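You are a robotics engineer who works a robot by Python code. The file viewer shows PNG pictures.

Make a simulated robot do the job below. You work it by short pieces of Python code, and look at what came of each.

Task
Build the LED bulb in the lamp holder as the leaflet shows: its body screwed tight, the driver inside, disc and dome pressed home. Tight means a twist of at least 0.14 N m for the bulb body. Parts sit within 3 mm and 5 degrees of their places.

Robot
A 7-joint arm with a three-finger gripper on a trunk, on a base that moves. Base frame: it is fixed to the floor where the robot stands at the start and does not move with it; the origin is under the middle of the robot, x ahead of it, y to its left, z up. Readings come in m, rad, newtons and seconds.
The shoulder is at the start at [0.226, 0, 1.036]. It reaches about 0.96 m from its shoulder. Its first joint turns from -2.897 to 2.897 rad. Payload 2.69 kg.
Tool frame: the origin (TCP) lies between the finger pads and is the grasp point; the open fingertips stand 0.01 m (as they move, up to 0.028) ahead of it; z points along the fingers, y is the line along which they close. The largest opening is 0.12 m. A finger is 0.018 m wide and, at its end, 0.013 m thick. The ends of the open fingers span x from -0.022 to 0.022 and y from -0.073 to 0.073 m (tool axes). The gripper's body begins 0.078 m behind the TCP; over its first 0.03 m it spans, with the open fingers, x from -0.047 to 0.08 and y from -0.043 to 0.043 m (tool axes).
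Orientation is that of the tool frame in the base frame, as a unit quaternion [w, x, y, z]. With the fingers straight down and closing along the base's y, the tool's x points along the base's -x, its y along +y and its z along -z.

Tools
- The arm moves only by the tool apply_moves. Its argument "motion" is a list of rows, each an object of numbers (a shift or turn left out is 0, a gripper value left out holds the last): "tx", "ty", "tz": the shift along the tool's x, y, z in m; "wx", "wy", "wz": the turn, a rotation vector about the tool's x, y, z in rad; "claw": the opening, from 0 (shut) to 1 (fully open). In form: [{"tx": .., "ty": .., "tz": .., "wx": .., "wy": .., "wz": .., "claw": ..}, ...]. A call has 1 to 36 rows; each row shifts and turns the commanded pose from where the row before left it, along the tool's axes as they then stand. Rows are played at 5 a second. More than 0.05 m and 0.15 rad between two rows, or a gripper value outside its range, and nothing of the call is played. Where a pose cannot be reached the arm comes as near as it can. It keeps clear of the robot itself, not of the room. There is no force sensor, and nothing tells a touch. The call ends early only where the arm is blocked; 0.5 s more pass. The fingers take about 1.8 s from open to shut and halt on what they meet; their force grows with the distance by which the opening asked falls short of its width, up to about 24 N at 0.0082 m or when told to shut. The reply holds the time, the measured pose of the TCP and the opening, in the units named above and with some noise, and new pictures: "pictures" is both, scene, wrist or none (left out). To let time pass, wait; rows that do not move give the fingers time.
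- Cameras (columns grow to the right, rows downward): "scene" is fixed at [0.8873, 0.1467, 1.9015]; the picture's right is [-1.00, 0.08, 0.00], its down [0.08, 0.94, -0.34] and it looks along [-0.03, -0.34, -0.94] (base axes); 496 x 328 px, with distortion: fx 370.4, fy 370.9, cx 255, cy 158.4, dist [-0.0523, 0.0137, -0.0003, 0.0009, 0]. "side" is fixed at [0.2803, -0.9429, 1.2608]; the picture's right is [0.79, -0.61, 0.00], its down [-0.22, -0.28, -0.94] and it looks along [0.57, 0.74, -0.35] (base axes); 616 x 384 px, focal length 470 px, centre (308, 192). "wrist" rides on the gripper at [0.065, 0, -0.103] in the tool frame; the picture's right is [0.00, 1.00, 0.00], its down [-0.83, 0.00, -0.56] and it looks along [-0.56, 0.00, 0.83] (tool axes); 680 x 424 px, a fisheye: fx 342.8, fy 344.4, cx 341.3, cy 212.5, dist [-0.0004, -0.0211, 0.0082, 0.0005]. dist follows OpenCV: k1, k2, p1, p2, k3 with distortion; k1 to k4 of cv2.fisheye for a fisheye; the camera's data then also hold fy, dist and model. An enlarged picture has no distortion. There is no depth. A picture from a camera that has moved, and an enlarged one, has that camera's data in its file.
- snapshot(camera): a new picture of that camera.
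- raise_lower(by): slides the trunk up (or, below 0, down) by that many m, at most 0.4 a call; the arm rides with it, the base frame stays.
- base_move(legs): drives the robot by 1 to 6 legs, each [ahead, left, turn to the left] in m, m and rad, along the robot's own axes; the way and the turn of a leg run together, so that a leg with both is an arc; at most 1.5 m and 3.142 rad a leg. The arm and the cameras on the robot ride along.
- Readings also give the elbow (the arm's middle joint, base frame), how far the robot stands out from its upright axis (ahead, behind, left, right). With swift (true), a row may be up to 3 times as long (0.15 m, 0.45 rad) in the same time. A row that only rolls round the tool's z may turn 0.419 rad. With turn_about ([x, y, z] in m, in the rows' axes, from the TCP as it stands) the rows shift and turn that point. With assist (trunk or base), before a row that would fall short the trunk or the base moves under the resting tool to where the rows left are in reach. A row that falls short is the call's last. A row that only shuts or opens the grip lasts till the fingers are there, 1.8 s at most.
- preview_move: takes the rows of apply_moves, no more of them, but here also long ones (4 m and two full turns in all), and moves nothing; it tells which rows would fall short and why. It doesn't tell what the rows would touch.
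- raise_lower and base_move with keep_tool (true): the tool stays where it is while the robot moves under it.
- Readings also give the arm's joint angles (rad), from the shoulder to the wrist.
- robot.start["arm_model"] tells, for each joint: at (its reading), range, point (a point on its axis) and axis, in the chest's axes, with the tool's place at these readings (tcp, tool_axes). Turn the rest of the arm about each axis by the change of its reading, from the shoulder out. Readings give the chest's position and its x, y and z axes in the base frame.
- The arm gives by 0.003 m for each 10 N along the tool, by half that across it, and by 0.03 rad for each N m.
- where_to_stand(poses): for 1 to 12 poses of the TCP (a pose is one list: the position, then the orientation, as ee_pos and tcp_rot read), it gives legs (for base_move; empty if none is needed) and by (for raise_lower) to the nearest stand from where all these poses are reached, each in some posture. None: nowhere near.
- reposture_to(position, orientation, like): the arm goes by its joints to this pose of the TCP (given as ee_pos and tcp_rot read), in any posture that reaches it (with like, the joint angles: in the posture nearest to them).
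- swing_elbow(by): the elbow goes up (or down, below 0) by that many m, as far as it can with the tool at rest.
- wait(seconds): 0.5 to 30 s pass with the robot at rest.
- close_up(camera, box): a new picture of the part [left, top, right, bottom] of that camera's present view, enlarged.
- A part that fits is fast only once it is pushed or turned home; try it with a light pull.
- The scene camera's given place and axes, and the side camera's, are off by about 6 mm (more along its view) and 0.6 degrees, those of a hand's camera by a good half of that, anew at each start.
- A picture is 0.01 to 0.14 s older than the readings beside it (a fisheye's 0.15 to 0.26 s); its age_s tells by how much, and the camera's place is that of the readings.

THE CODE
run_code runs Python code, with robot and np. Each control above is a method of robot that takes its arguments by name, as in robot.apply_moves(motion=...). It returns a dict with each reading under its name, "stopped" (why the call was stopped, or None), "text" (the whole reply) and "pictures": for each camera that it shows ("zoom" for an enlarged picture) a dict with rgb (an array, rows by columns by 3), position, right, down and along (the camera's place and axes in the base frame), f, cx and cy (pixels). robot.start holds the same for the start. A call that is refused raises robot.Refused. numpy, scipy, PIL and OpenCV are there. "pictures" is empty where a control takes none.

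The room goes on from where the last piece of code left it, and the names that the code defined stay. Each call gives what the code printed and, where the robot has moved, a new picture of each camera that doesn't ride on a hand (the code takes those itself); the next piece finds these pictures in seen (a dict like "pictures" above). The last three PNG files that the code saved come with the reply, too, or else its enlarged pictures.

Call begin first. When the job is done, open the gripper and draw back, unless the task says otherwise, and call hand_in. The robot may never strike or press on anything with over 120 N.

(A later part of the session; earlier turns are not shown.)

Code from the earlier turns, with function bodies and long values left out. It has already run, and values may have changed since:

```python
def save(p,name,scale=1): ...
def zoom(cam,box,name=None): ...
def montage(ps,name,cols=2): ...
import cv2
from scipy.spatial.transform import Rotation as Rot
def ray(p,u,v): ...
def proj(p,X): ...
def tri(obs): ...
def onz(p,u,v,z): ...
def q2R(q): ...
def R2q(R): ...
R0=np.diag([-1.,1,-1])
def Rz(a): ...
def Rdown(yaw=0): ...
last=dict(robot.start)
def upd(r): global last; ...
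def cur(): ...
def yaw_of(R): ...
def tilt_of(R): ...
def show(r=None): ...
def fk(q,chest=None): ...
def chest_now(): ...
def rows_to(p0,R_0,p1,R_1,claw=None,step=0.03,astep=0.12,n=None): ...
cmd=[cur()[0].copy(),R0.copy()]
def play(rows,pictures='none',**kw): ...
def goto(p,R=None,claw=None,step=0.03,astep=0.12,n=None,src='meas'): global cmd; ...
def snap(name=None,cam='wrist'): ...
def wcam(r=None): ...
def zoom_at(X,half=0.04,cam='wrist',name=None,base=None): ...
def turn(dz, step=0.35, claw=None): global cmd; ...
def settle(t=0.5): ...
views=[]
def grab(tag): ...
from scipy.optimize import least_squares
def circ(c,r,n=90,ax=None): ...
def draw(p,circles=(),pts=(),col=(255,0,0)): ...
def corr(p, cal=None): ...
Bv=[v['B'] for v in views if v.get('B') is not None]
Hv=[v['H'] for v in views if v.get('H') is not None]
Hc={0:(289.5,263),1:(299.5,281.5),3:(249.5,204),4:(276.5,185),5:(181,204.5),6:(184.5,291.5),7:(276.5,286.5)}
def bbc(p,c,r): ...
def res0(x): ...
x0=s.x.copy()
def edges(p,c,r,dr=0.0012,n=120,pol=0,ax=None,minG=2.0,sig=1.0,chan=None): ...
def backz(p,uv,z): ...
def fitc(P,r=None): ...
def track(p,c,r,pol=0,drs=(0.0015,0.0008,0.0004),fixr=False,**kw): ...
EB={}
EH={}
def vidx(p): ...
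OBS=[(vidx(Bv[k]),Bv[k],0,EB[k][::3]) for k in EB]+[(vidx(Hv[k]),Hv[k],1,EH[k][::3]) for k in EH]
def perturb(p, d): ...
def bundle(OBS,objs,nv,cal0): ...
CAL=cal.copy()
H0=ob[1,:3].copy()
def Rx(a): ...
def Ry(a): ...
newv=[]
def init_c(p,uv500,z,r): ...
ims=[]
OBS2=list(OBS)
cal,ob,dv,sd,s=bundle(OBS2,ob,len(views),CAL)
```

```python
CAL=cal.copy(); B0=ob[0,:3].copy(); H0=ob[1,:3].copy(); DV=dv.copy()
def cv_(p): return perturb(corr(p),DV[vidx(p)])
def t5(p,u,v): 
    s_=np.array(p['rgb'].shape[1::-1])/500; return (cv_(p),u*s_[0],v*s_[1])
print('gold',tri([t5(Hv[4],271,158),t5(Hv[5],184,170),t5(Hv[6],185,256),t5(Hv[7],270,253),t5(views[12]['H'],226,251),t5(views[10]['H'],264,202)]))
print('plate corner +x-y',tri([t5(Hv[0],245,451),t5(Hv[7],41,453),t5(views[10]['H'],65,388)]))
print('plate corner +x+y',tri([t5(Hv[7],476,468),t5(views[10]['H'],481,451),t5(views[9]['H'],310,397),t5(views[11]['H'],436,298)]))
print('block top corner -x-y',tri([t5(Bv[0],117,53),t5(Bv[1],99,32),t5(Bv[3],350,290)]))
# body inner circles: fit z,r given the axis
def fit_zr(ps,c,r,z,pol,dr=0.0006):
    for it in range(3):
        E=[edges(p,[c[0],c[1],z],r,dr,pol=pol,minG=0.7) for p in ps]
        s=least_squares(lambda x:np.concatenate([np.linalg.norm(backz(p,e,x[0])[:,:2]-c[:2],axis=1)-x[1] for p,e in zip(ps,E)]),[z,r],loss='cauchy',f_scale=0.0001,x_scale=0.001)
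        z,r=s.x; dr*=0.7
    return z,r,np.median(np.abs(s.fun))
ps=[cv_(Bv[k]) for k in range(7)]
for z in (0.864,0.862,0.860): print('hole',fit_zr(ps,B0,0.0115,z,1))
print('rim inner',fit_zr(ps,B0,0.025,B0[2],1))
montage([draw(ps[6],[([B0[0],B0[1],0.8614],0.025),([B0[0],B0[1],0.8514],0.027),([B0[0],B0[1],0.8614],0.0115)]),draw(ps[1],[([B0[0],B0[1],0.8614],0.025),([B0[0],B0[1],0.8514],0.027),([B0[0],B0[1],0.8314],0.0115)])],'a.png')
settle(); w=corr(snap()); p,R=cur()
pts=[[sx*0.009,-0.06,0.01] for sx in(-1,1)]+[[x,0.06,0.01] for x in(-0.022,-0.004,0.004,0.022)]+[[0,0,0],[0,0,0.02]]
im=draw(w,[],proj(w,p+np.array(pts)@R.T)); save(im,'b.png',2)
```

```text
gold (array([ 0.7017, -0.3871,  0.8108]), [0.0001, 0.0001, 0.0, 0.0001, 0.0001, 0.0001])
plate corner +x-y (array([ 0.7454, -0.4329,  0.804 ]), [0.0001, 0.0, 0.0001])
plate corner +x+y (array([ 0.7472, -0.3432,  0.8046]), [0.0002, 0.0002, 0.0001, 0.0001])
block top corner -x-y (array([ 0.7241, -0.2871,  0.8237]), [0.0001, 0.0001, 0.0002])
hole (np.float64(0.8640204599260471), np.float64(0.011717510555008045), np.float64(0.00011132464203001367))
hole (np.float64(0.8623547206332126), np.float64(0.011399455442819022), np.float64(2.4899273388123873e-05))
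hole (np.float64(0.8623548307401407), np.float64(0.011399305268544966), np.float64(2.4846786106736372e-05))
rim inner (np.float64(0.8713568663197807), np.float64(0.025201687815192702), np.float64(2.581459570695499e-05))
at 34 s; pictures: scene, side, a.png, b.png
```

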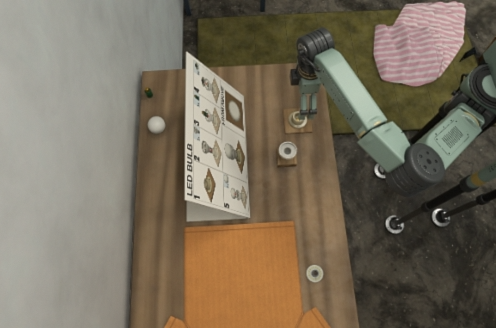

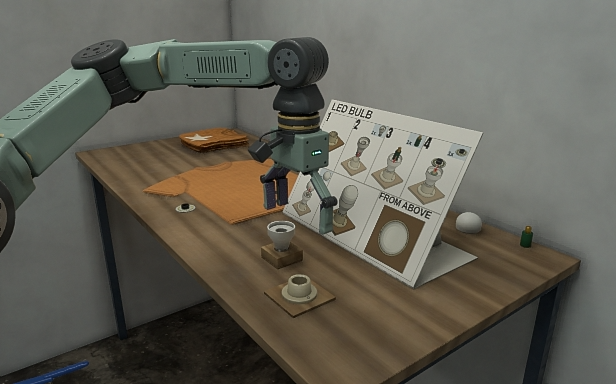

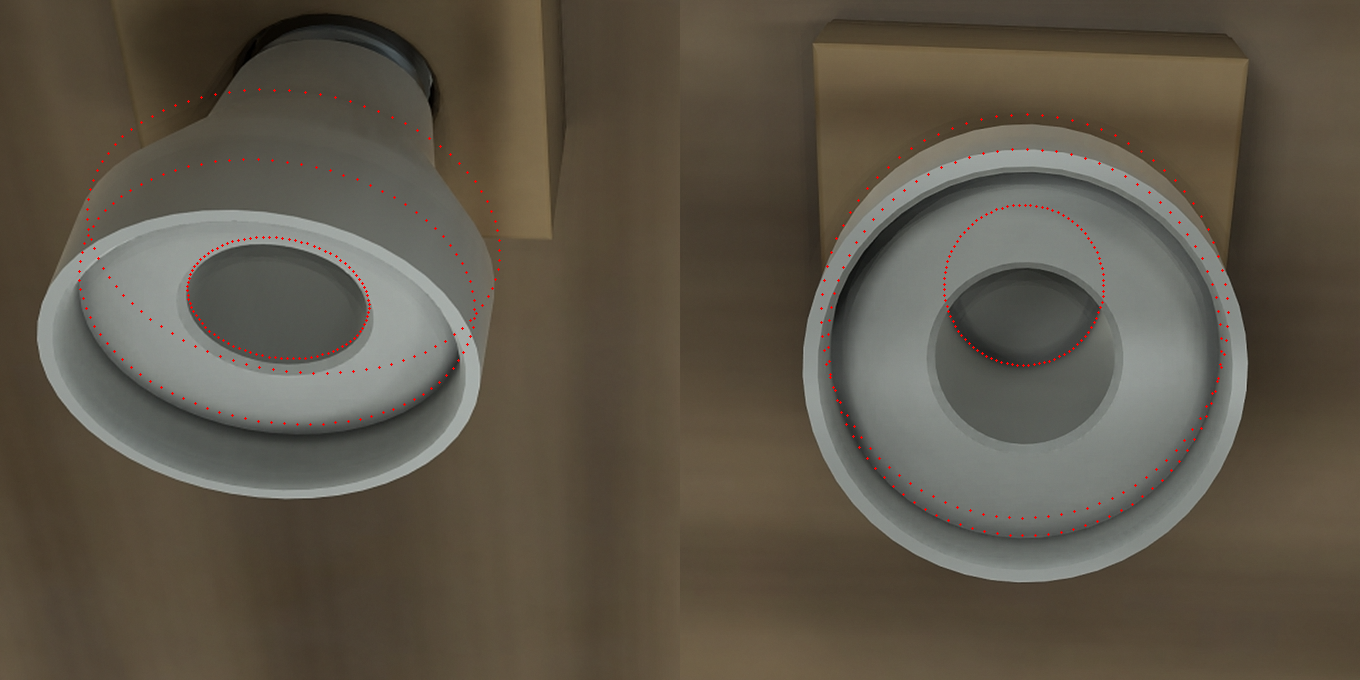

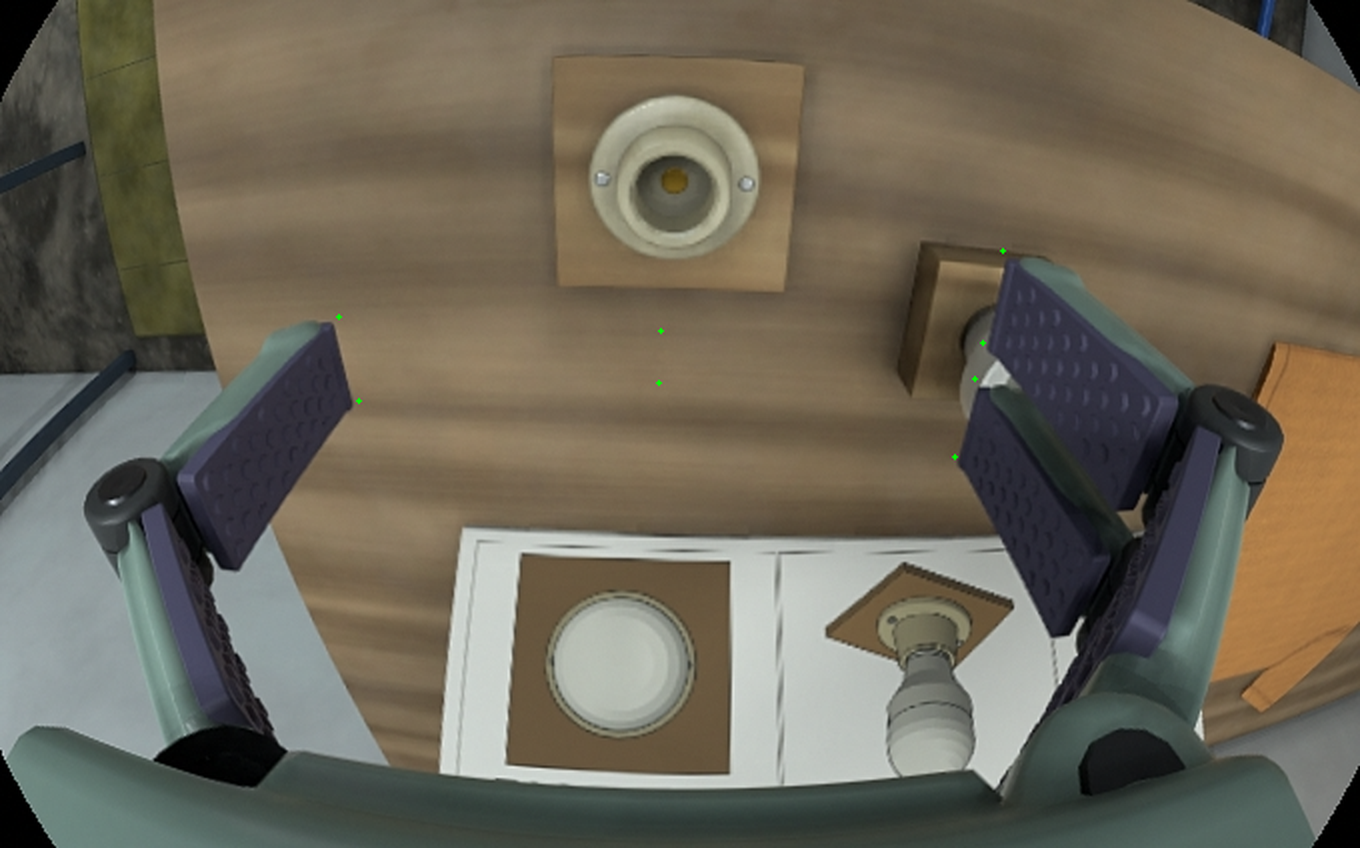

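```python
def claw(c,extra=0):
    r=play([dict(claw=float(c))]+[dict()]*extra if extra==0 else [dict(claw=float(c))]*(1+extra)); return r
FZ={}
ims=[]
for c in (0.7,0.45,0.3,0.17,0.0):
    claw(c); settle(); p,R=cur(); g=last['finger_gap']
    z=corr(zoom('wrist',[210,110,460,260])); FZ[c]=(z,g,p,R)
    im=z['rgb'].copy()
    for zz,col in ((0.015,(255,0,0)),(0.02,(255,255,0)),(0.025,(0,255,0)),(0.03,(0,255,255))):
        pts=[[sx*0.009,-g/2,zz] for sx in(-1,1)]+[[x,g/2,zz] for x in(-0.022,-0.004,0.004,0.022)]
        for u,v in proj(z,p+np.array(pts)@R.T): cv2.circle(im,(int(u),int(v)),2,col,-1)
    ims.append(im); show()
montage(ims,'a.png',2)
claw(0.75)
```

```text
t 35.6 pos [ 0.7007 -0.389   0.9592] yaw 0.004 tilt [-0.002 -0.002] gap 0.0839 q [-0.754, 1.913, 1.4, 1.868, 1.194, 1.627, 1.986] elbow [0.5249, -0.0761, 1.1633] stop None
t 36.9 pos [ 0.7008 -0.389   0.9592] yaw 0.004 tilt [-0.002 -0.002] gap 0.0539 q [-0.754, 1.913, 1.4, 1.868, 1.194, 1.627, 1.986] elbow [0.5249, -0.0761, 1.1633] stop None
t 38.2 pos [ 0.7008 -0.389   0.9592] yaw 0.004 tilt [-0.002 -0.002] gap 0.0359 q [-0.754, 1.913, 1.4, 1.868, 1.194, 1.627, 1.986] elbow [0.5249, -0.0761, 1.1633] stop None
t 39.4 pos [ 0.7007 -0.389   0.9592] yaw 0.004 tilt [-0.002 -0.002] gap 0.0201 q [-0.754, 1.913, 1.4, 1.868, 1.194, 1.627, 1.986] elbow [0.5249, -0.0761, 1.1633] stop None
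t 40.6 pos [ 0.7007 -0.389   0.9592] yaw 0.004 tilt [-0.002 -0.002] gap 0.0 q [-0.754, 1.913, 1.4, 1.868, 1.194, 1.627, 1.986] elbow [0.5249, -0.0761, 1.1633] stop None
at 42 s; pictures: scene, side
```

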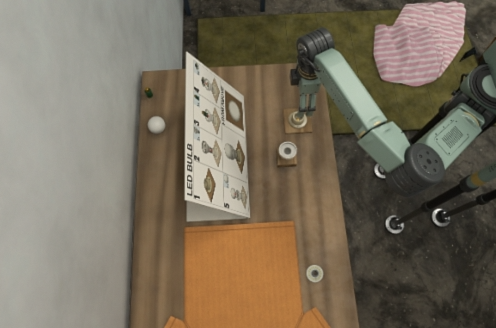

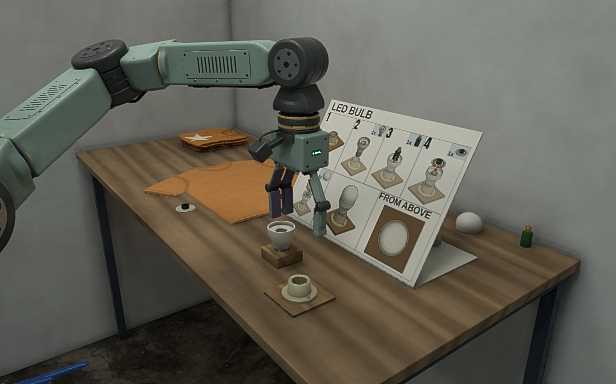

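View /workdir/runs/start0/a.png

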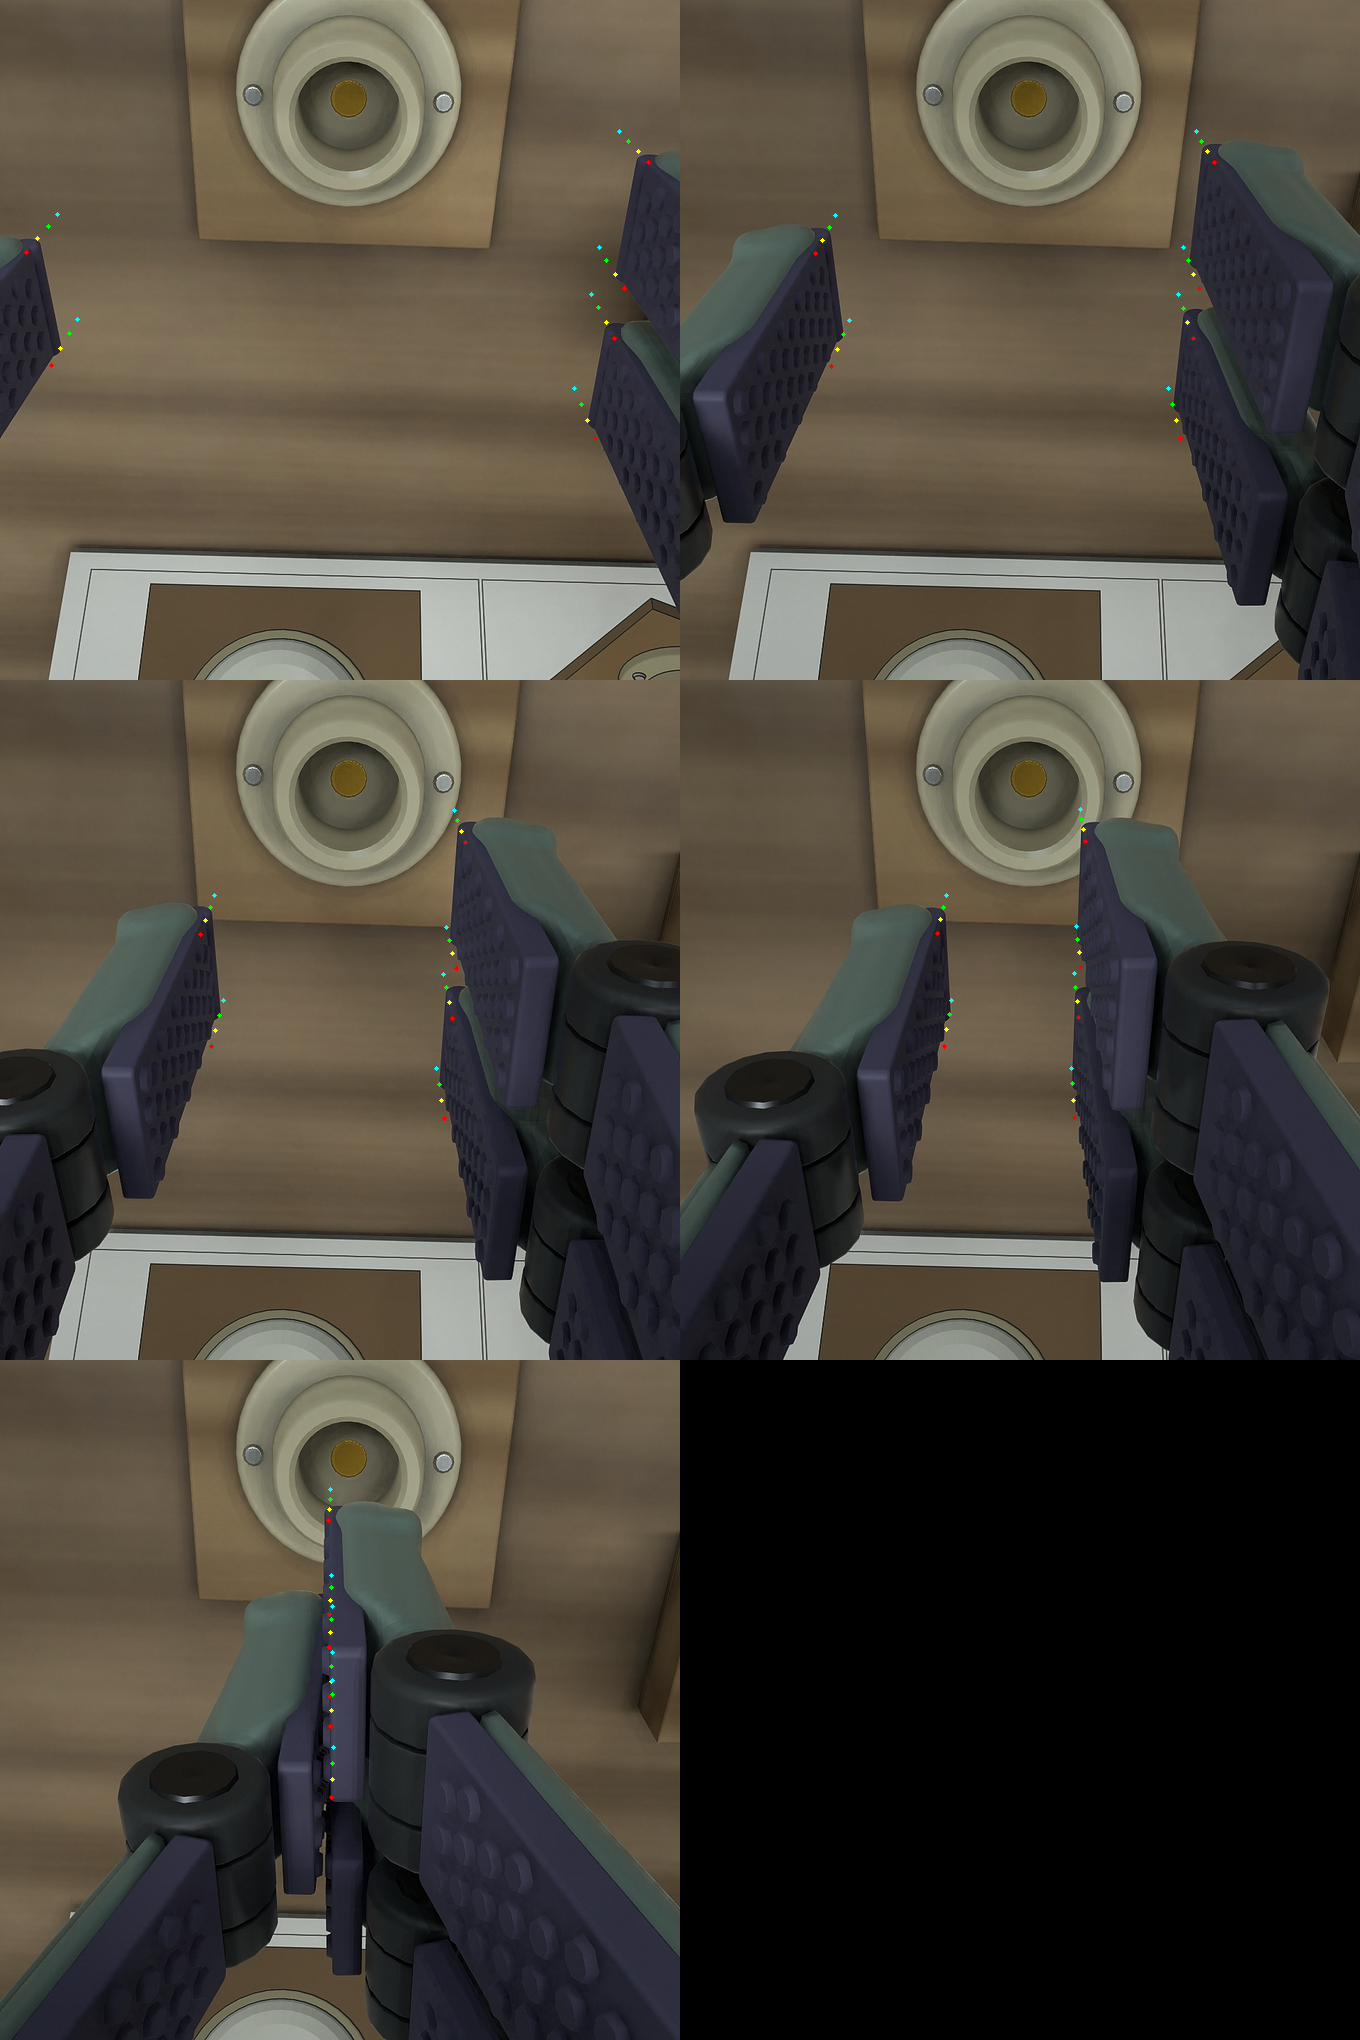

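```python
def servo(p,R=None,tol=0.0004,atol=0.003,it=4,**kw):
    R=cmd[1] if R is None else R
    for i in range(it):
        goto(p,R,**kw); settle()
        pp,RR=cur(); e=np.array(p)-pp; a=np.linalg.norm(Rot.from_matrix(RR.T@R).as_rotvec())
        if np.linalg.norm(e)<tol and a<atol: break
    show(); 
def meas_circle(c,r,pol,half=None,drs=(0.0015,0.0008,0.0004),fixr=False,name=None,**kw):
    z=corr(zoom_at(c,half or r*1.35)); c2,r2,e=track(z,c,r,pol=pol,drs=drs,fixr=fixr,**kw)
    if name: save(draw(z,[],e),name)
    return c2,r2,z,e
def fit3(z,e,c,r):
    # centre (x,y,z) from known radius, level circle
    s=least_squares(lambda x:np.linalg.norm(backz(z,e,x[2])[:,:2]-x[:2],axis=1)-r,np.array(c,float),loss='cauchy',f_scale=0.0001,x_scale=0.001)
    return s.x
RB=0.0270
goto([B0[0],B0[1],0.96],R0); turn(-4.71)
RY=Rdown(-np.pi/2)
servo([B0[0],B0[1],0.915],RY)
c,r,z,e=meas_circle(B0,RB,-1,name='a.png'); c3=fit3(z,e,c,RB); p,R=cur(); print(c,r,c3,'rel',c3-p,len(e))
```

```text
t 51.4 pos [ 0.7537 -0.2578  0.9149] yaw -1.568 tilt [-0.      0.0028] gap 0.0902 q [-0.951, 1.854, 1.517, 1.763, 1.283, 1.573, -2.391] elbow [0.4868, -0.0214, 1.1393] stop None
[ 0.7549 -0.2586  0.8714] 0.026934424624794083 [ 0.7549 -0.2588  0.871 ] rel [ 0.0012 -0.001  -0.0439] 120
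at 51 s; pictures: scene, side, a.png
```

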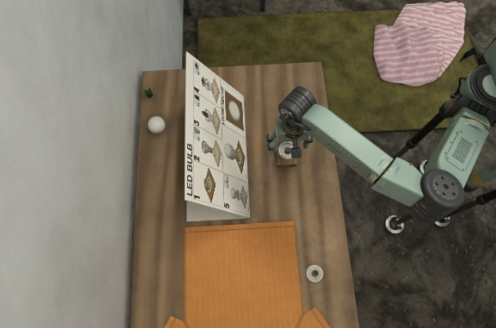

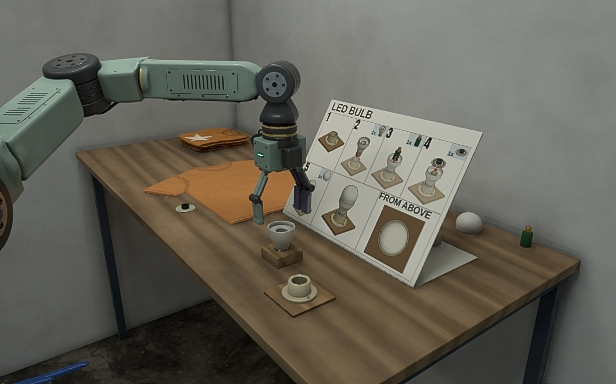

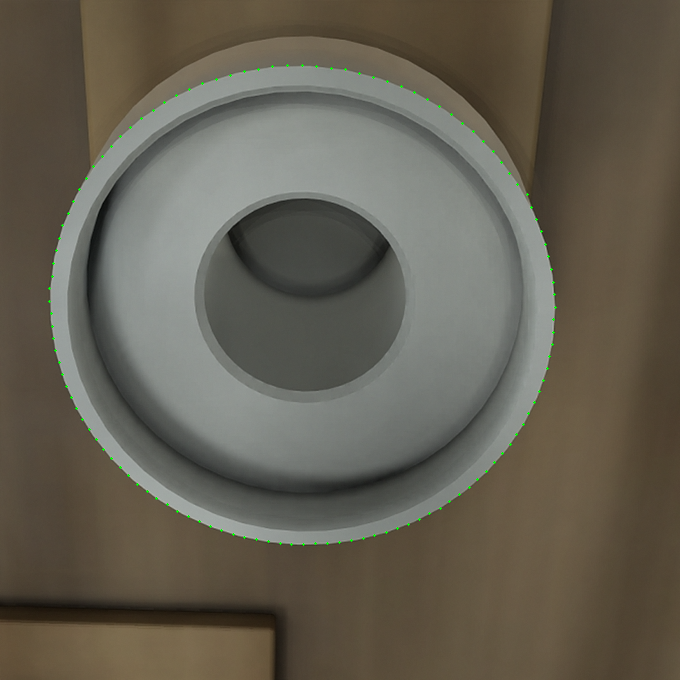

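```python
def shift(d,n=1,wait=0.5,dw=None):
    # shift by d in base axes
    R=cmd[1]; t=R.T@np.array(d,float)/n
    row=dict(tx=float(t[0]),ty=float(t[1]),tz=float(t[2]))
    if dw is not None:
        w_=R.T@np.array(dw,float)/n; row.update(wx=float(w_[0]),wy=float(w_[1]),wz=float(w_[2]))
    r=play([row]*n); cmd[0]=cmd[0]+np.array(d,float)
    if wait: settle(wait)
    return r
def relB(c0=None):
    c,r,z,e=meas_circle(B0 if c0 is None else c0,RB,-1); c3=fit3(z,e,c,RB); p,R=cur(); return c3,c3-p
show(); print(relB())
for d in ([0,0,0],[0.001,0,0],[0,-0.001,0],[0,0,-0.02],[0,0,0]):
    shift(d); show(); print(d,relB())
```

```text
t 51.4 pos [ 0.7537 -0.2578  0.9149] yaw -1.568 tilt [-0.      0.0028] gap 0.0902 q [-0.951, 1.854, 1.517, 1.763, 1.283, 1.573, -2.391] elbow [0.4868, -0.0214, 1.1393] stop None
(array([ 0.7549, -0.2588,  0.871 ]), array([ 0.0012, -0.001 , -0.0439]))
t 52.1 pos [ 0.7537 -0.2577  0.915 ] yaw -1.568 tilt [-0.      0.0028] gap 0.0902 q [-0.951, 1.854, 1.517, 1.763, 1.283, 1.573, -2.391] elbow [0.4868, -0.0214, 1.1393] stop None
[0, 0, 0] (array([ 0.7549, -0.2588,  0.8711]), array([ 0.0012, -0.0011, -0.0439]))
t 53.1 pos [ 0.7562 -0.2569  0.9152] yaw -1.568 tilt [-0.      0.0028] gap 0.0902 q [-0.951, 1.854, 1.515, 1.758, 1.283, 1.574, -2.388] elbow [0.4868, -0.0214, 1.1393] stop None
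[0.001, 0, 0] (array([ 0.7538, -0.2578,  0.8714]), array([-0.0024, -0.0009, -0.0438]))
t 54.0 pos [ 0.7558 -0.2569  0.9145] yaw -1.568 tilt [-0.      0.0028] gap 0.0902 q [-0.949, 1.854, 1.515, 1.758, 1.281, 1.574, -2.389] elbow [0.4868, -0.0214, 1.1393] stop None
[0, -0.001, 0] (array([ 0.7551, -0.2591,  0.871 ]), array([-0.0007, -0.0022, -0.0435]))
t 55.2 pos [ 0.7549 -0.259   0.8952] yaw -1.568 tilt [-0.      0.0028] gap 0.0902 q [-0.949, 1.831, 1.546, 1.773, 1.311, 1.545, -2.398] elbow [0.4884, -0.0176, 1.1313] stop None
[0, 0, -0.02] (array([ 0.7546, -0.2588,  0.8725]), array([-0.0003,  0.0002, -0.0227]))
t 55.9 pos [ 0.755  -0.2589  0.8952] yaw -1.568 tilt [-0.      0.0028] gap 0.0902 q [-0.949, 1.831, 1.546, 1.773, 1.311, 1.545, -2.398] elbow [0.4884, -0.0176, 1.1313] stop None
[0, 0, 0] (array([ 0.7546, -0.2587,  0.8727]), array([-0.0004,  0.0002, -0.0225]))
at 56 s; pictures: scene, side, 159_zoom.png, 163_zoom.png, 167_zoom.png
```

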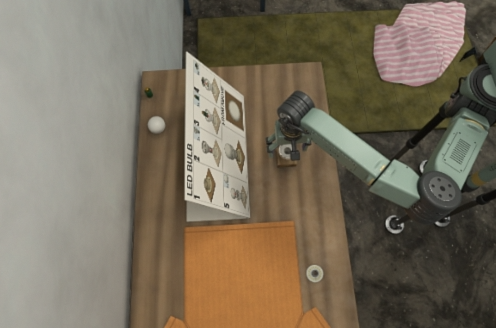

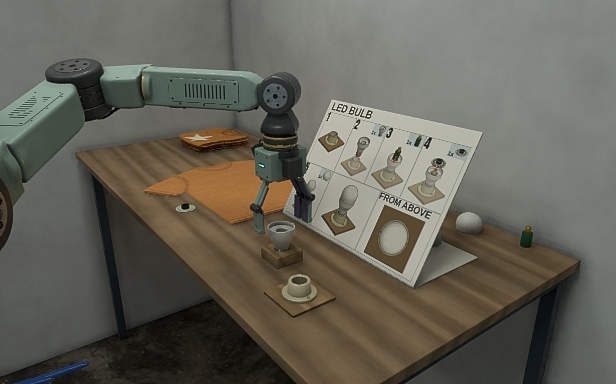

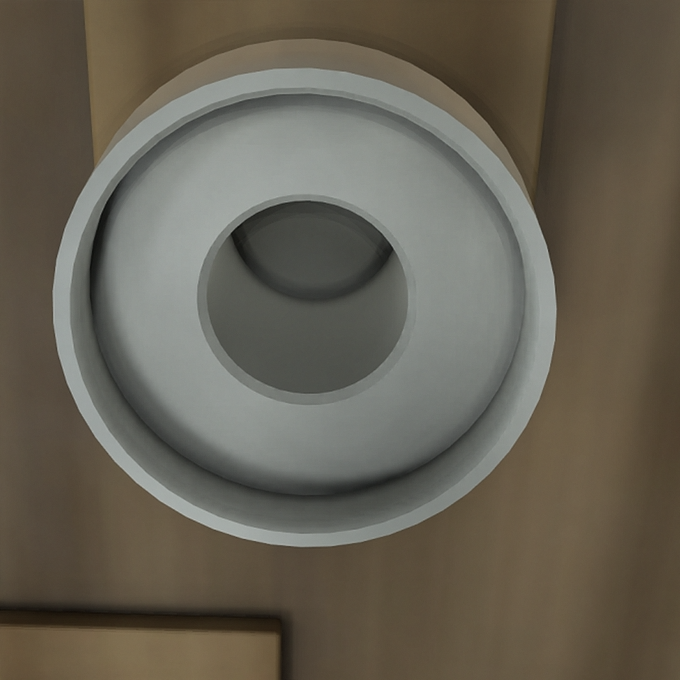

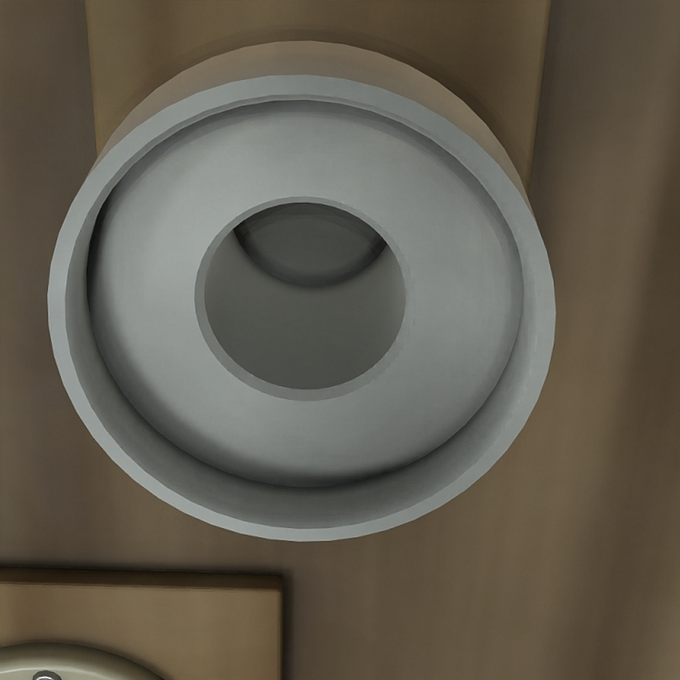

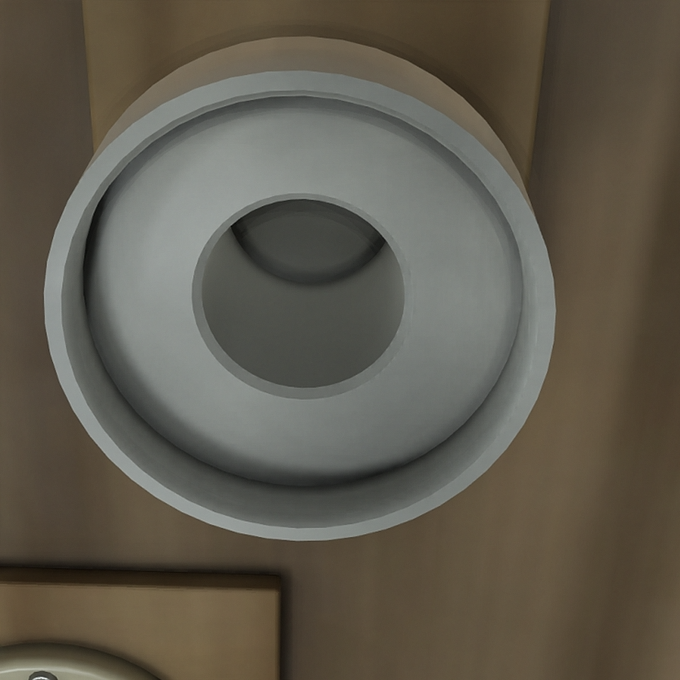

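```python
shift([0,0,-0.0205],n=2); show(); print(relB())
claw(0.5); settle(); print(relB())
claw(0.40); settle(); show(); print(relB())
w=snap('a.png'); zoom('side',[232,170,334,276],'b.png');
```

```text
t 57.4 pos [ 0.7554 -0.258   0.8741] yaw -1.568 tilt [-0.      0.0028] gap 0.0902 q [-0.949, 1.808, 1.578, 1.789, 1.339, 1.517, -2.407] elbow [0.4881, -0.0137, 1.1219] stop None
(array([ 0.7551, -0.2587,  0.8721]), array([-0.0003, -0.0007, -0.002 ]))
(array([ 0.7552, -0.2587,  0.8721]), array([-0.0002, -0.0007, -0.002 ]))
t 60.3 pos [ 0.7554 -0.258   0.8742] yaw -1.568 tilt [-0.      0.0028] gap 0.0528 q [-0.949, 1.808, 1.578, 1.789, 1.339, 1.517, -2.407] elbow [0.4881, -0.0137, 1.1219] stop None
(array([ 0.7562, -0.2587,  0.8723]), array([ 0.0008, -0.0007, -0.0019]))
at 60 s; pictures: scene, side, a.png, b.png
```

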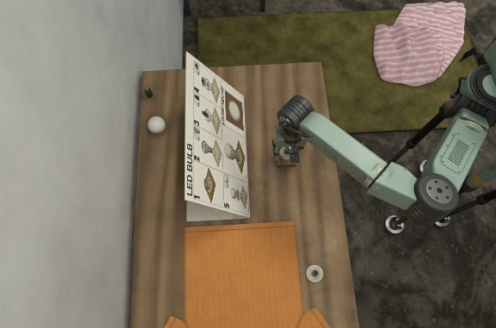

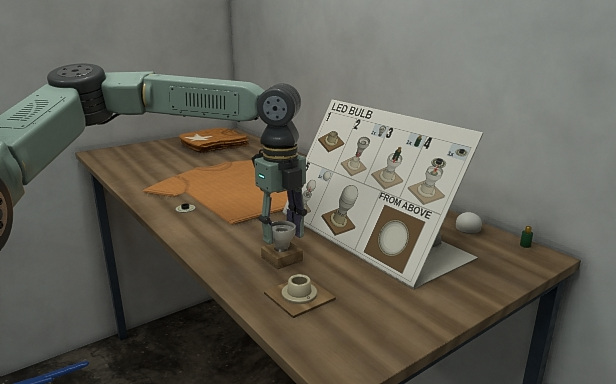

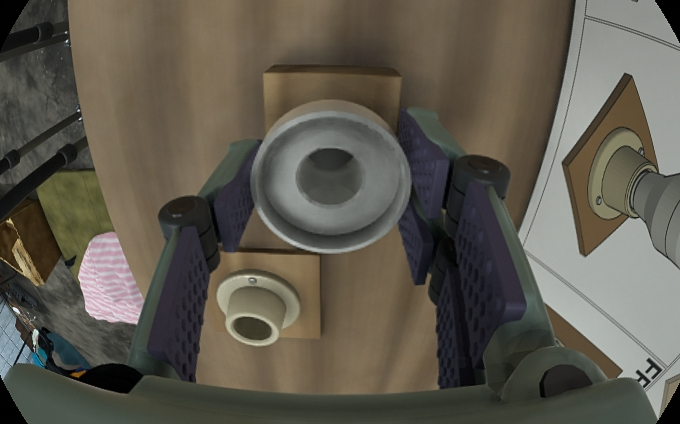

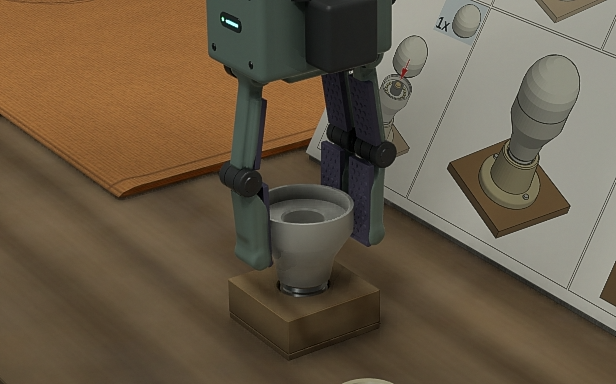

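```python
shift([0,0,0.03],n=6,wait=0); shift([0,0,0.04],n=2); show()
def tool_cam(z):
    # picture with its camera given in the tool frame (fixed mount)
    q=dict(z); q['position']=CAMT[0]; q['right'],q['down'],q['along']=CAMT[1].T; return q
# mean camera pose in the tool frame from all views
Ps=[];Rs=[]
for v in views:
    p_,R_=v['tcp']; c_=corr(v['full']); Ps.append(R_.T@(c_['position']-p_)); Rs.append(R_.T@np.stack([c_['right'],c_['down'],c_['along']],1))
CAMT=(np.mean(Ps,0),Rot.from_matrix(np.array(Rs)).mean().as_matrix()); print(CAMT,np.std(Ps,0))
def axR(a): return Rot.from_rotvec([a[0],a[1],0]).as_matrix()
def fit_part(z,x,circles,drs=(0.0012,0.0007,0.0004),sgn=1,prior=None):
    # x: centre(3), tilt(2) in the frame of z's camera; circles: (depth along part axis, radius, polarity)
    x=np.array(x,float)
    for dr in drs:
        A=axR(x[3:]); E=[edges(z,x[:3]+A[:,2]*d,r,dr,pol=pol,ax=A,minG=1.0) for d,r,pol in circles]
        def res(x):
            A=axR(x[3:]); o=[]
            for (d,r,pol),e in zip(circles,E):
                c=x[:3]+A[:,2]*d
                D=z['along']+((e[:,0]-z['cx'])/z['f'])[:,None]*z['right']+((e[:,1]-z['cy'])/z['f'])[:,None]*z['down']
                P=z['position']+D*(((c-z['position'])@A[:,2])/(D@A[:,2]))[:,None]
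                o.append(np.linalg.norm(P-c,axis=1)-r)
            if prior: o.append(x[3:]*prior)
            return np.concatenate(o)
        s=least_squares(res,x,loss='cauchy',f_scale=0.00005,x_scale=[.001,.001,.001,.02,.02]); x=s.x
    return x,np.median(np.abs(s.fun)),np.concatenate(E)
def held_body(name=None):
    z=tool_cam(zoom('wrist',[235,85,425,275]))
    x,m,e=fit_part(z,[0.0007,0.0008,0.002,0,0],[(0,0.0270,-1),(0,0.0252,1),(0.009,0.0114,1)])
    if name: save(draw(z,[],e),name)
    return x,m
print(held_body('a.png'))
sb=zoom('side',[232,150,334,276],'b.png')
```

```text
t 63.2 pos [ 0.7572 -0.2592  0.9437] yaw -1.568 tilt [-0.0014  0.0014] gap 0.0528 q [-0.948, 1.897, 1.48, 1.731, 1.236, 1.606, -2.377] elbow [0.4813, -0.0237, 1.1556] stop None
(array([ 0.0566,  0.0028, -0.0965]), array([[ 0.0105, -0.8354, -0.5495],
       [ 0.9999,  0.007 ,  0.0084],
       [-0.0032, -0.5495,  0.8355]])) [0.0007 0.0012 0.0008]
(array([ 0.0003,  0.0002,  0.0025,  0.0198, -0.0019]), np.float64(1.536031205839894e-05))
at 63 s; pictures: scene, side, a.png, b.png
```

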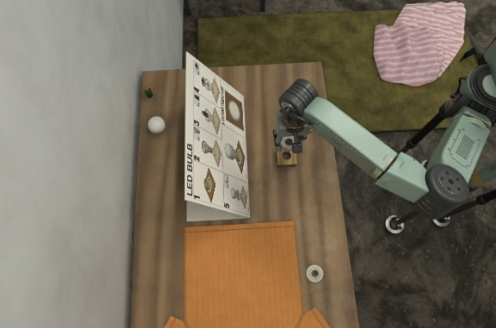

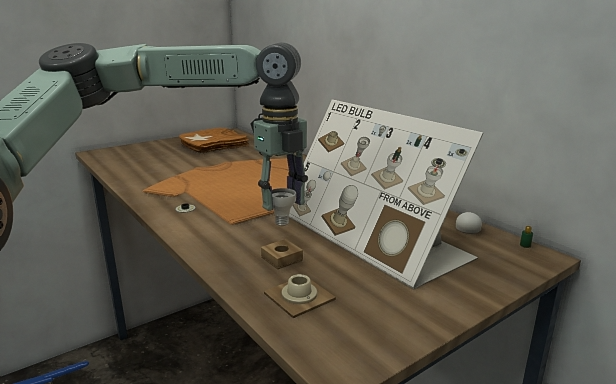

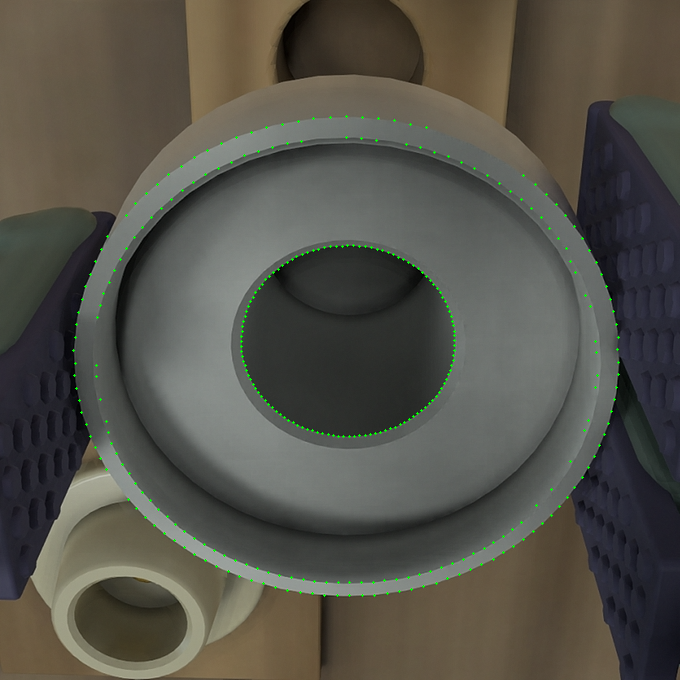

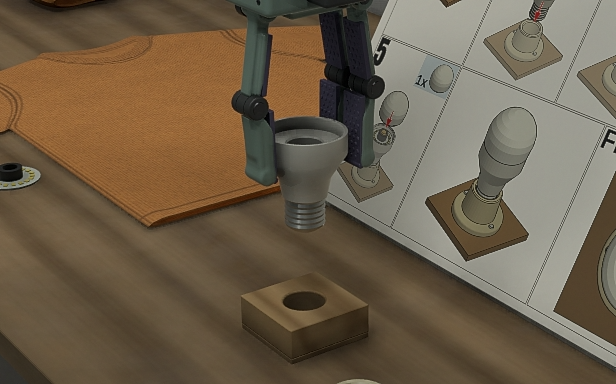

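```python
print(np.round((np.array(Ps)-CAMT[0])*1000,2))
print(np.round([Rot.from_matrix(CAMT[1].T@r).as_rotvec()*1000 for r in Rs],2))
# how would the reported TCP + fixed mount fit, compared with the reported camera?
for v,d in zip(views,DV):
    p_,R_=v['tcp']; c_=dict(corr(v['full'])); c_['tcp']=v['tcp']; ct=perturb(c_,d)
    true_tcp=ct['position']-np.stack([ct['right'],ct['down'],ct['along']],1)@CAMT[1].T@CAMT[0]
    cam_tcp=c_['position']-np.stack([c_['right'],c_['down'],c_['along']],1)@CAMT[1].T@CAMT[0]
    print(np.round((true_tcp-p_)*1000,2),np.round((true_tcp-cam_tcp)*1000,2))
claw(0.3); settle(); show(); print(held_body('a.png'))
```

```text
[[-0.65  0.28 -0.37]
 [-0.44  0.17  0.04]
 [ 0.33 -0.39  0.06]
 [ 0.57  1.73 -1.72]
 [ 0.14 -0.58  0.11]
 [ 1.03  0.71 -0.63]
 [ 0.16  2.72 -0.16]
 [ 1.16  0.17 -1.18]
 [ 0.16 -1.38  0.84]
 [-0.98 -1.61  1.31]
 [-0.11 -0.    1.25]
 [-0.4  -0.86  0.32]
 [-0.97 -0.95  0.13]]
[[-1.3  -0.39 -0.66]
 [ 0.94 -1.49  0.17]
 [ 2.36 -0.8  -0.36]
 [ 0.83 -1.33 -0.51]
 [-0.67  1.46 -0.62]
 [ 1.69 -0.23  0.1 ]
 [ 0.58  0.79 -0.  ]
 [ 0.53  1.51  1.54]
 [-2.65  1.6  -1.51]
 [ 0.36 -1.44 -1.46]
 [-0.91  0.72  1.4 ]
 [-0.26 -0.75  0.34]
 [-1.5   0.35  1.59]]
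[ 0.44 -0.05  0.36] [-0.34 -0.28 -0.09]
[ 0.12 -0.33  0.77] [-0.23 -0.33  0.87]
[ 0.46  0.2  -0.32] [-0.02  0.76 -0.13]
[ 0.47 -1.5   0.46] [-0.17  0.08 -1.22]
[ 0.55 -0.52  0.28] [ 0.97 -0.6   0.35]
[0.39 0.32 0.32] [-0.29 -0.88 -0.21]
[ 0.85 -2.32  0.6 ] [0.63 0.49 0.47]
[-0.09 -1.35 -0.05] [ 0.25 -0.14 -1.2 ]
[ 0.13 -1.39 -0.84] [ 0.02 -0.18 -0.15]
[ 0.58 -0.46 -1.93] [-0.37  0.37  0.13]
[-0.04  0.45 -0.82] [-0.23  0.72  0.35]
[ 0.49 -0.74  0.04] [-0.03  0.2   0.1 ]
[ 0.86 -1.11  0.35] [-0.18 -0.2   0.72]
t 64.2 pos [ 0.7572 -0.2592  0.9436] yaw -1.568 tilt [-0.0014  0.0014] gap 0.0528 q [-0.948, 1.897, 1.48, 1.731, 1.236, 1.604, -2.377] elbow [0.4813, -0.0237, 1.1556] stop None
(array([ 0.0003,  0.0002,  0.0025,  0.0196, -0.0016]), np.float64(1.8331768985732633e-05))
at 64 s; pictures: scene, side, a.png
```

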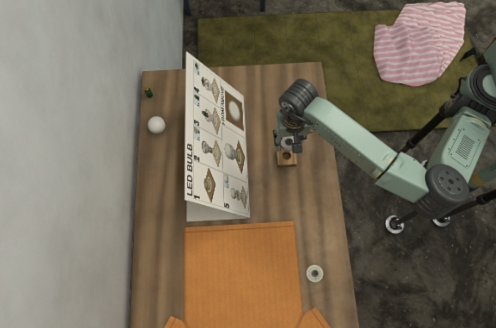

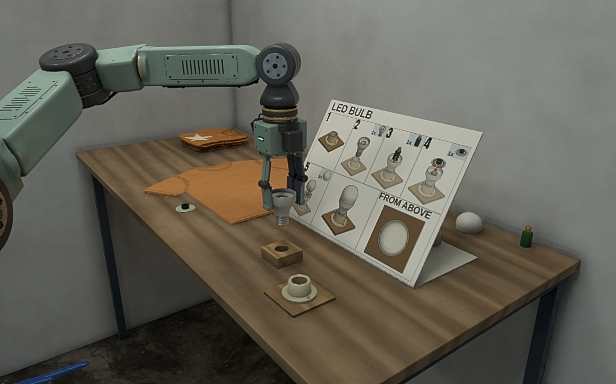

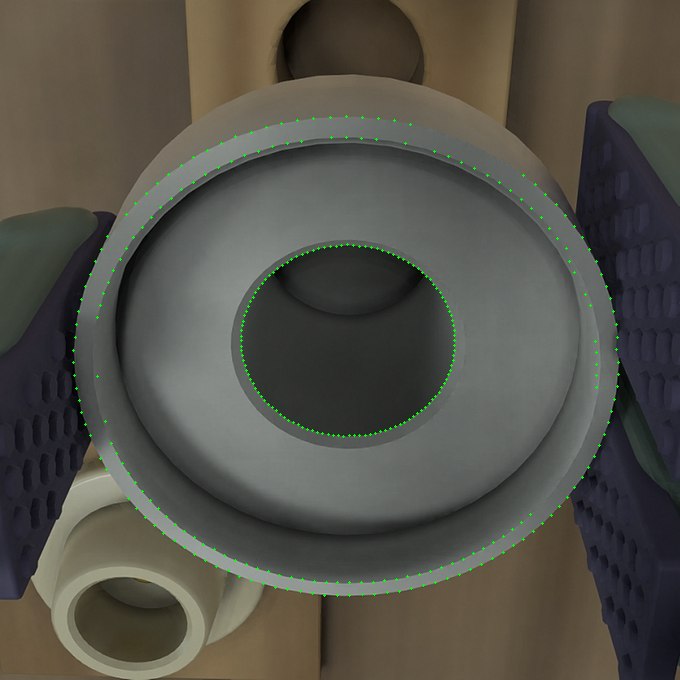

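```python
BC=[(0,0.0270,-1),(0,0.0252,1),(0.009,0.0114,1)]
BCw=[(0,0.0270,-1),(0,0.0252,1),(-0.009,0.0114,1)]
for k in range(5): print(fit_part(cv_(Bv[k]),np.r_[B0,0,0],BCw)[:2])
# mount from a fit with a base-frame bias
A=[];b=[]
for v,P_ in zip(views,Ps):
    A.append(np.c_[np.eye(3),v['tcp'][1].T]); b.append(P_)
sol=np.linalg.lstsq(np.r_[np.vstack(A),np.c_[np.zeros((3,3)),np.eye(3)*0.7]],np.r_[np.concatenate(b),np.zeros(3)],rcond=None)[0]; print(sol,CAMT[0])
servo([H0[0],H0[1],0.93],RY,it=1)
sb=zoom('side',[250,200,352,320],'b.png'); print({k:v for k,v in sb.items() if k!='rgb'})
w=snap('a.png')
```

```text
(array([ 0.7548, -0.258 ,  0.8714,  0.    , -0.0008]), np.float64(1.933992669628931e-05))
(array([ 0.7548, -0.2581,  0.8715,  0.0008,  0.0009]), np.float64(2.136695057378124e-05))
(array([ 0.7548, -0.2581,  0.8715, -0.0003, -0.0002]), np.float64(1.9235820506138118e-05))
(array([ 0.7549, -0.2581,  0.8716, -0.0001, -0.002 ]), np.float64(2.162170946113165e-05))
(array([ 0.7548, -0.258 ,  0.8715,  0.0008, -0.    ]), np.float64(1.6790301178883082e-05))
[ 0.0568  0.0031 -0.0969  0.0004 -0.0007 -0.0005] [ 0.0566  0.0028 -0.0965]
t 66.2 pos [ 0.7007 -0.3862  0.9306] yaw -1.568 tilt [-0.0014  0.0014] gap 0.0528 q [-0.764, 1.932, 1.485, 1.902, 1.203, 1.532, -2.719] elbow [0.5202, -0.0698, 1.1679] stop None
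{'position': array([ 0.2803, -0.9429,  1.2608]), 'right': array([ 0.7892, -0.6141,  0.    ]), 'down': array([-0.2169, -0.2788, -0.9355]), 'along': array([ 0.5745,  0.7383, -0.3532]), 'f': 1503.4, 'cx': 330.4, 'cy': -25.6, 'age_s': 0.105}
at 66 s; pictures: scene, side, b.png, a.png
```

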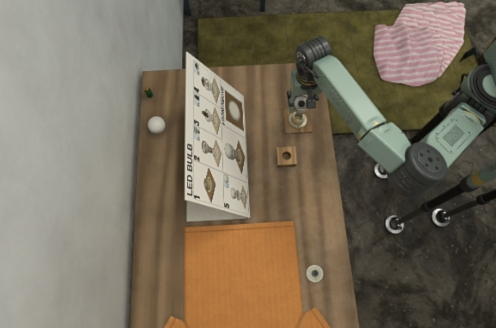

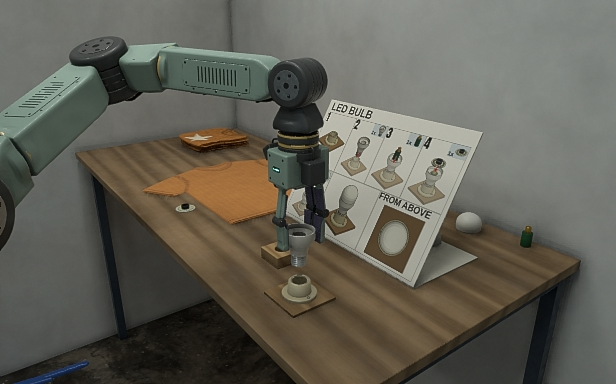

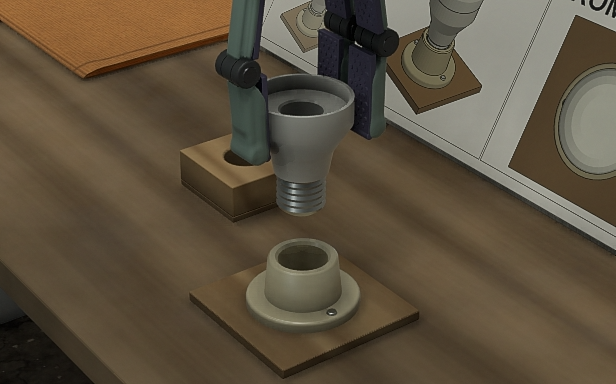

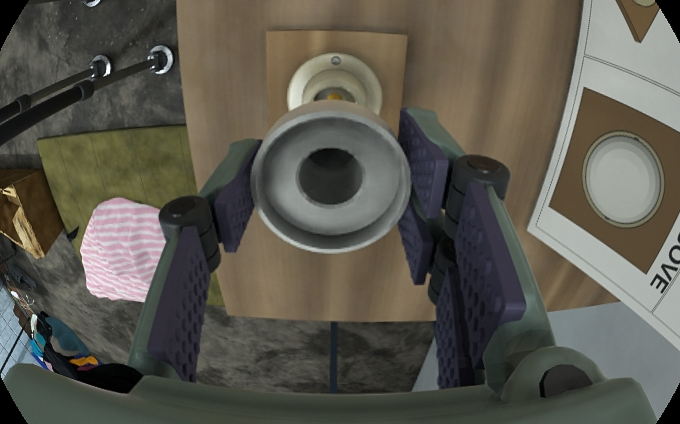

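```python
CAMT=(sol[:3].copy(),CAMT[1])
psH=[cv_(Hv[k]) for k in (4,5,6,7)]+[cv_(views[k]['H']) for k in (9,10,11,12)]
for z_,r_ in ((0.807,0.031),(0.808,0.030),(0.806,0.032)): print('flange',fit_zr(psH,H0,r_,z_,-1,dr=0.0012))
print('chamfer top',fit_zr(psH,H0,0.0151,0.8333,1,dr=0.0005))
print('top outer',fit_zr(psH,H0,0.018,0.8333,-1,dr=0.0008))
SC1=tri([t5(Hv[5],31,168),t5(Hv[6],186,104),t5(Hv[7],414,259),t5(views[12]['H'],366,255),t5(views[10]['H'],404,219),t5(views[11]['H'],371,138)]); print(SC1)
xb,m=held_body(); print(xb)
Ab=axR(xb[3:])
LB=0.071
def tool_for(xpart,depth,target,yaw):
    # tool pose that puts the part's axis upright with the point at 'depth' on target
    A=axR(xpart[3:]); R=Rdown(yaw)@A.T
    return np.array(target)-R@(xpart[:3]+A[:,2]*depth),R
P,R=tool_for(xb,LB,[H0[0],H0[1],0.8333+0.008],-np.pi/2); print(P,R)
goto(P,R); settle(); show()
zh=corr(zoom('wrist',[255,20,415,130])); 
sb=zoom('side',[250,235,352,299],'b.png')
save(draw(zh,[(H0,0.0136),([H0[0],H0[1],0.807],0.031),(SC1[0],0.002)]),'a.png')
```

```text
flange (np.float64(0.8097575968559431), np.float64(0.030916078020812733), np.float64(4.290752020503011e-05))
flange (np.float64(0.8097574462479221), np.float64(0.030916245748135868), np.float64(4.345178483287741e-05))
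flange (np.float64(0.8097567987013266), np.float64(0.03091666708360675), np.float64(4.354739052792565e-05))
chamfer top (np.float64(0.8332871207638508), np.float64(0.01498973977060963), np.float64(2.603396506737233e-05))
top outer (np.float64(0.8332895716505685), np.float64(0.018021787654395823), np.float64(2.515288424453227e-05))
(array([ 0.7033, -0.3688,  0.803 ]), [0.0099, 0.0418, 0.009, 0.0089, 0.0063, 0.0095])
[ 0.0004  0.0005  0.002   0.0199 -0.0014]
[ 0.7011 -0.3875  0.9143] [[-0.      0.9998  0.0199]
 [ 1.     -0.      0.0014]
 [ 0.0014  0.0199 -0.9998]]
t 67.3 pos [ 0.6997 -0.3872  0.9144] yaw -1.572 tilt [0.0212 0.0014] gap 0.0528 q [-0.77, 1.918, 1.51, 1.939, 1.246, 1.494, -2.738] elbow [0.5238, -0.0704, 1.1631] stop None
at 67 s; pictures: scene, side, b.png, a.png
```

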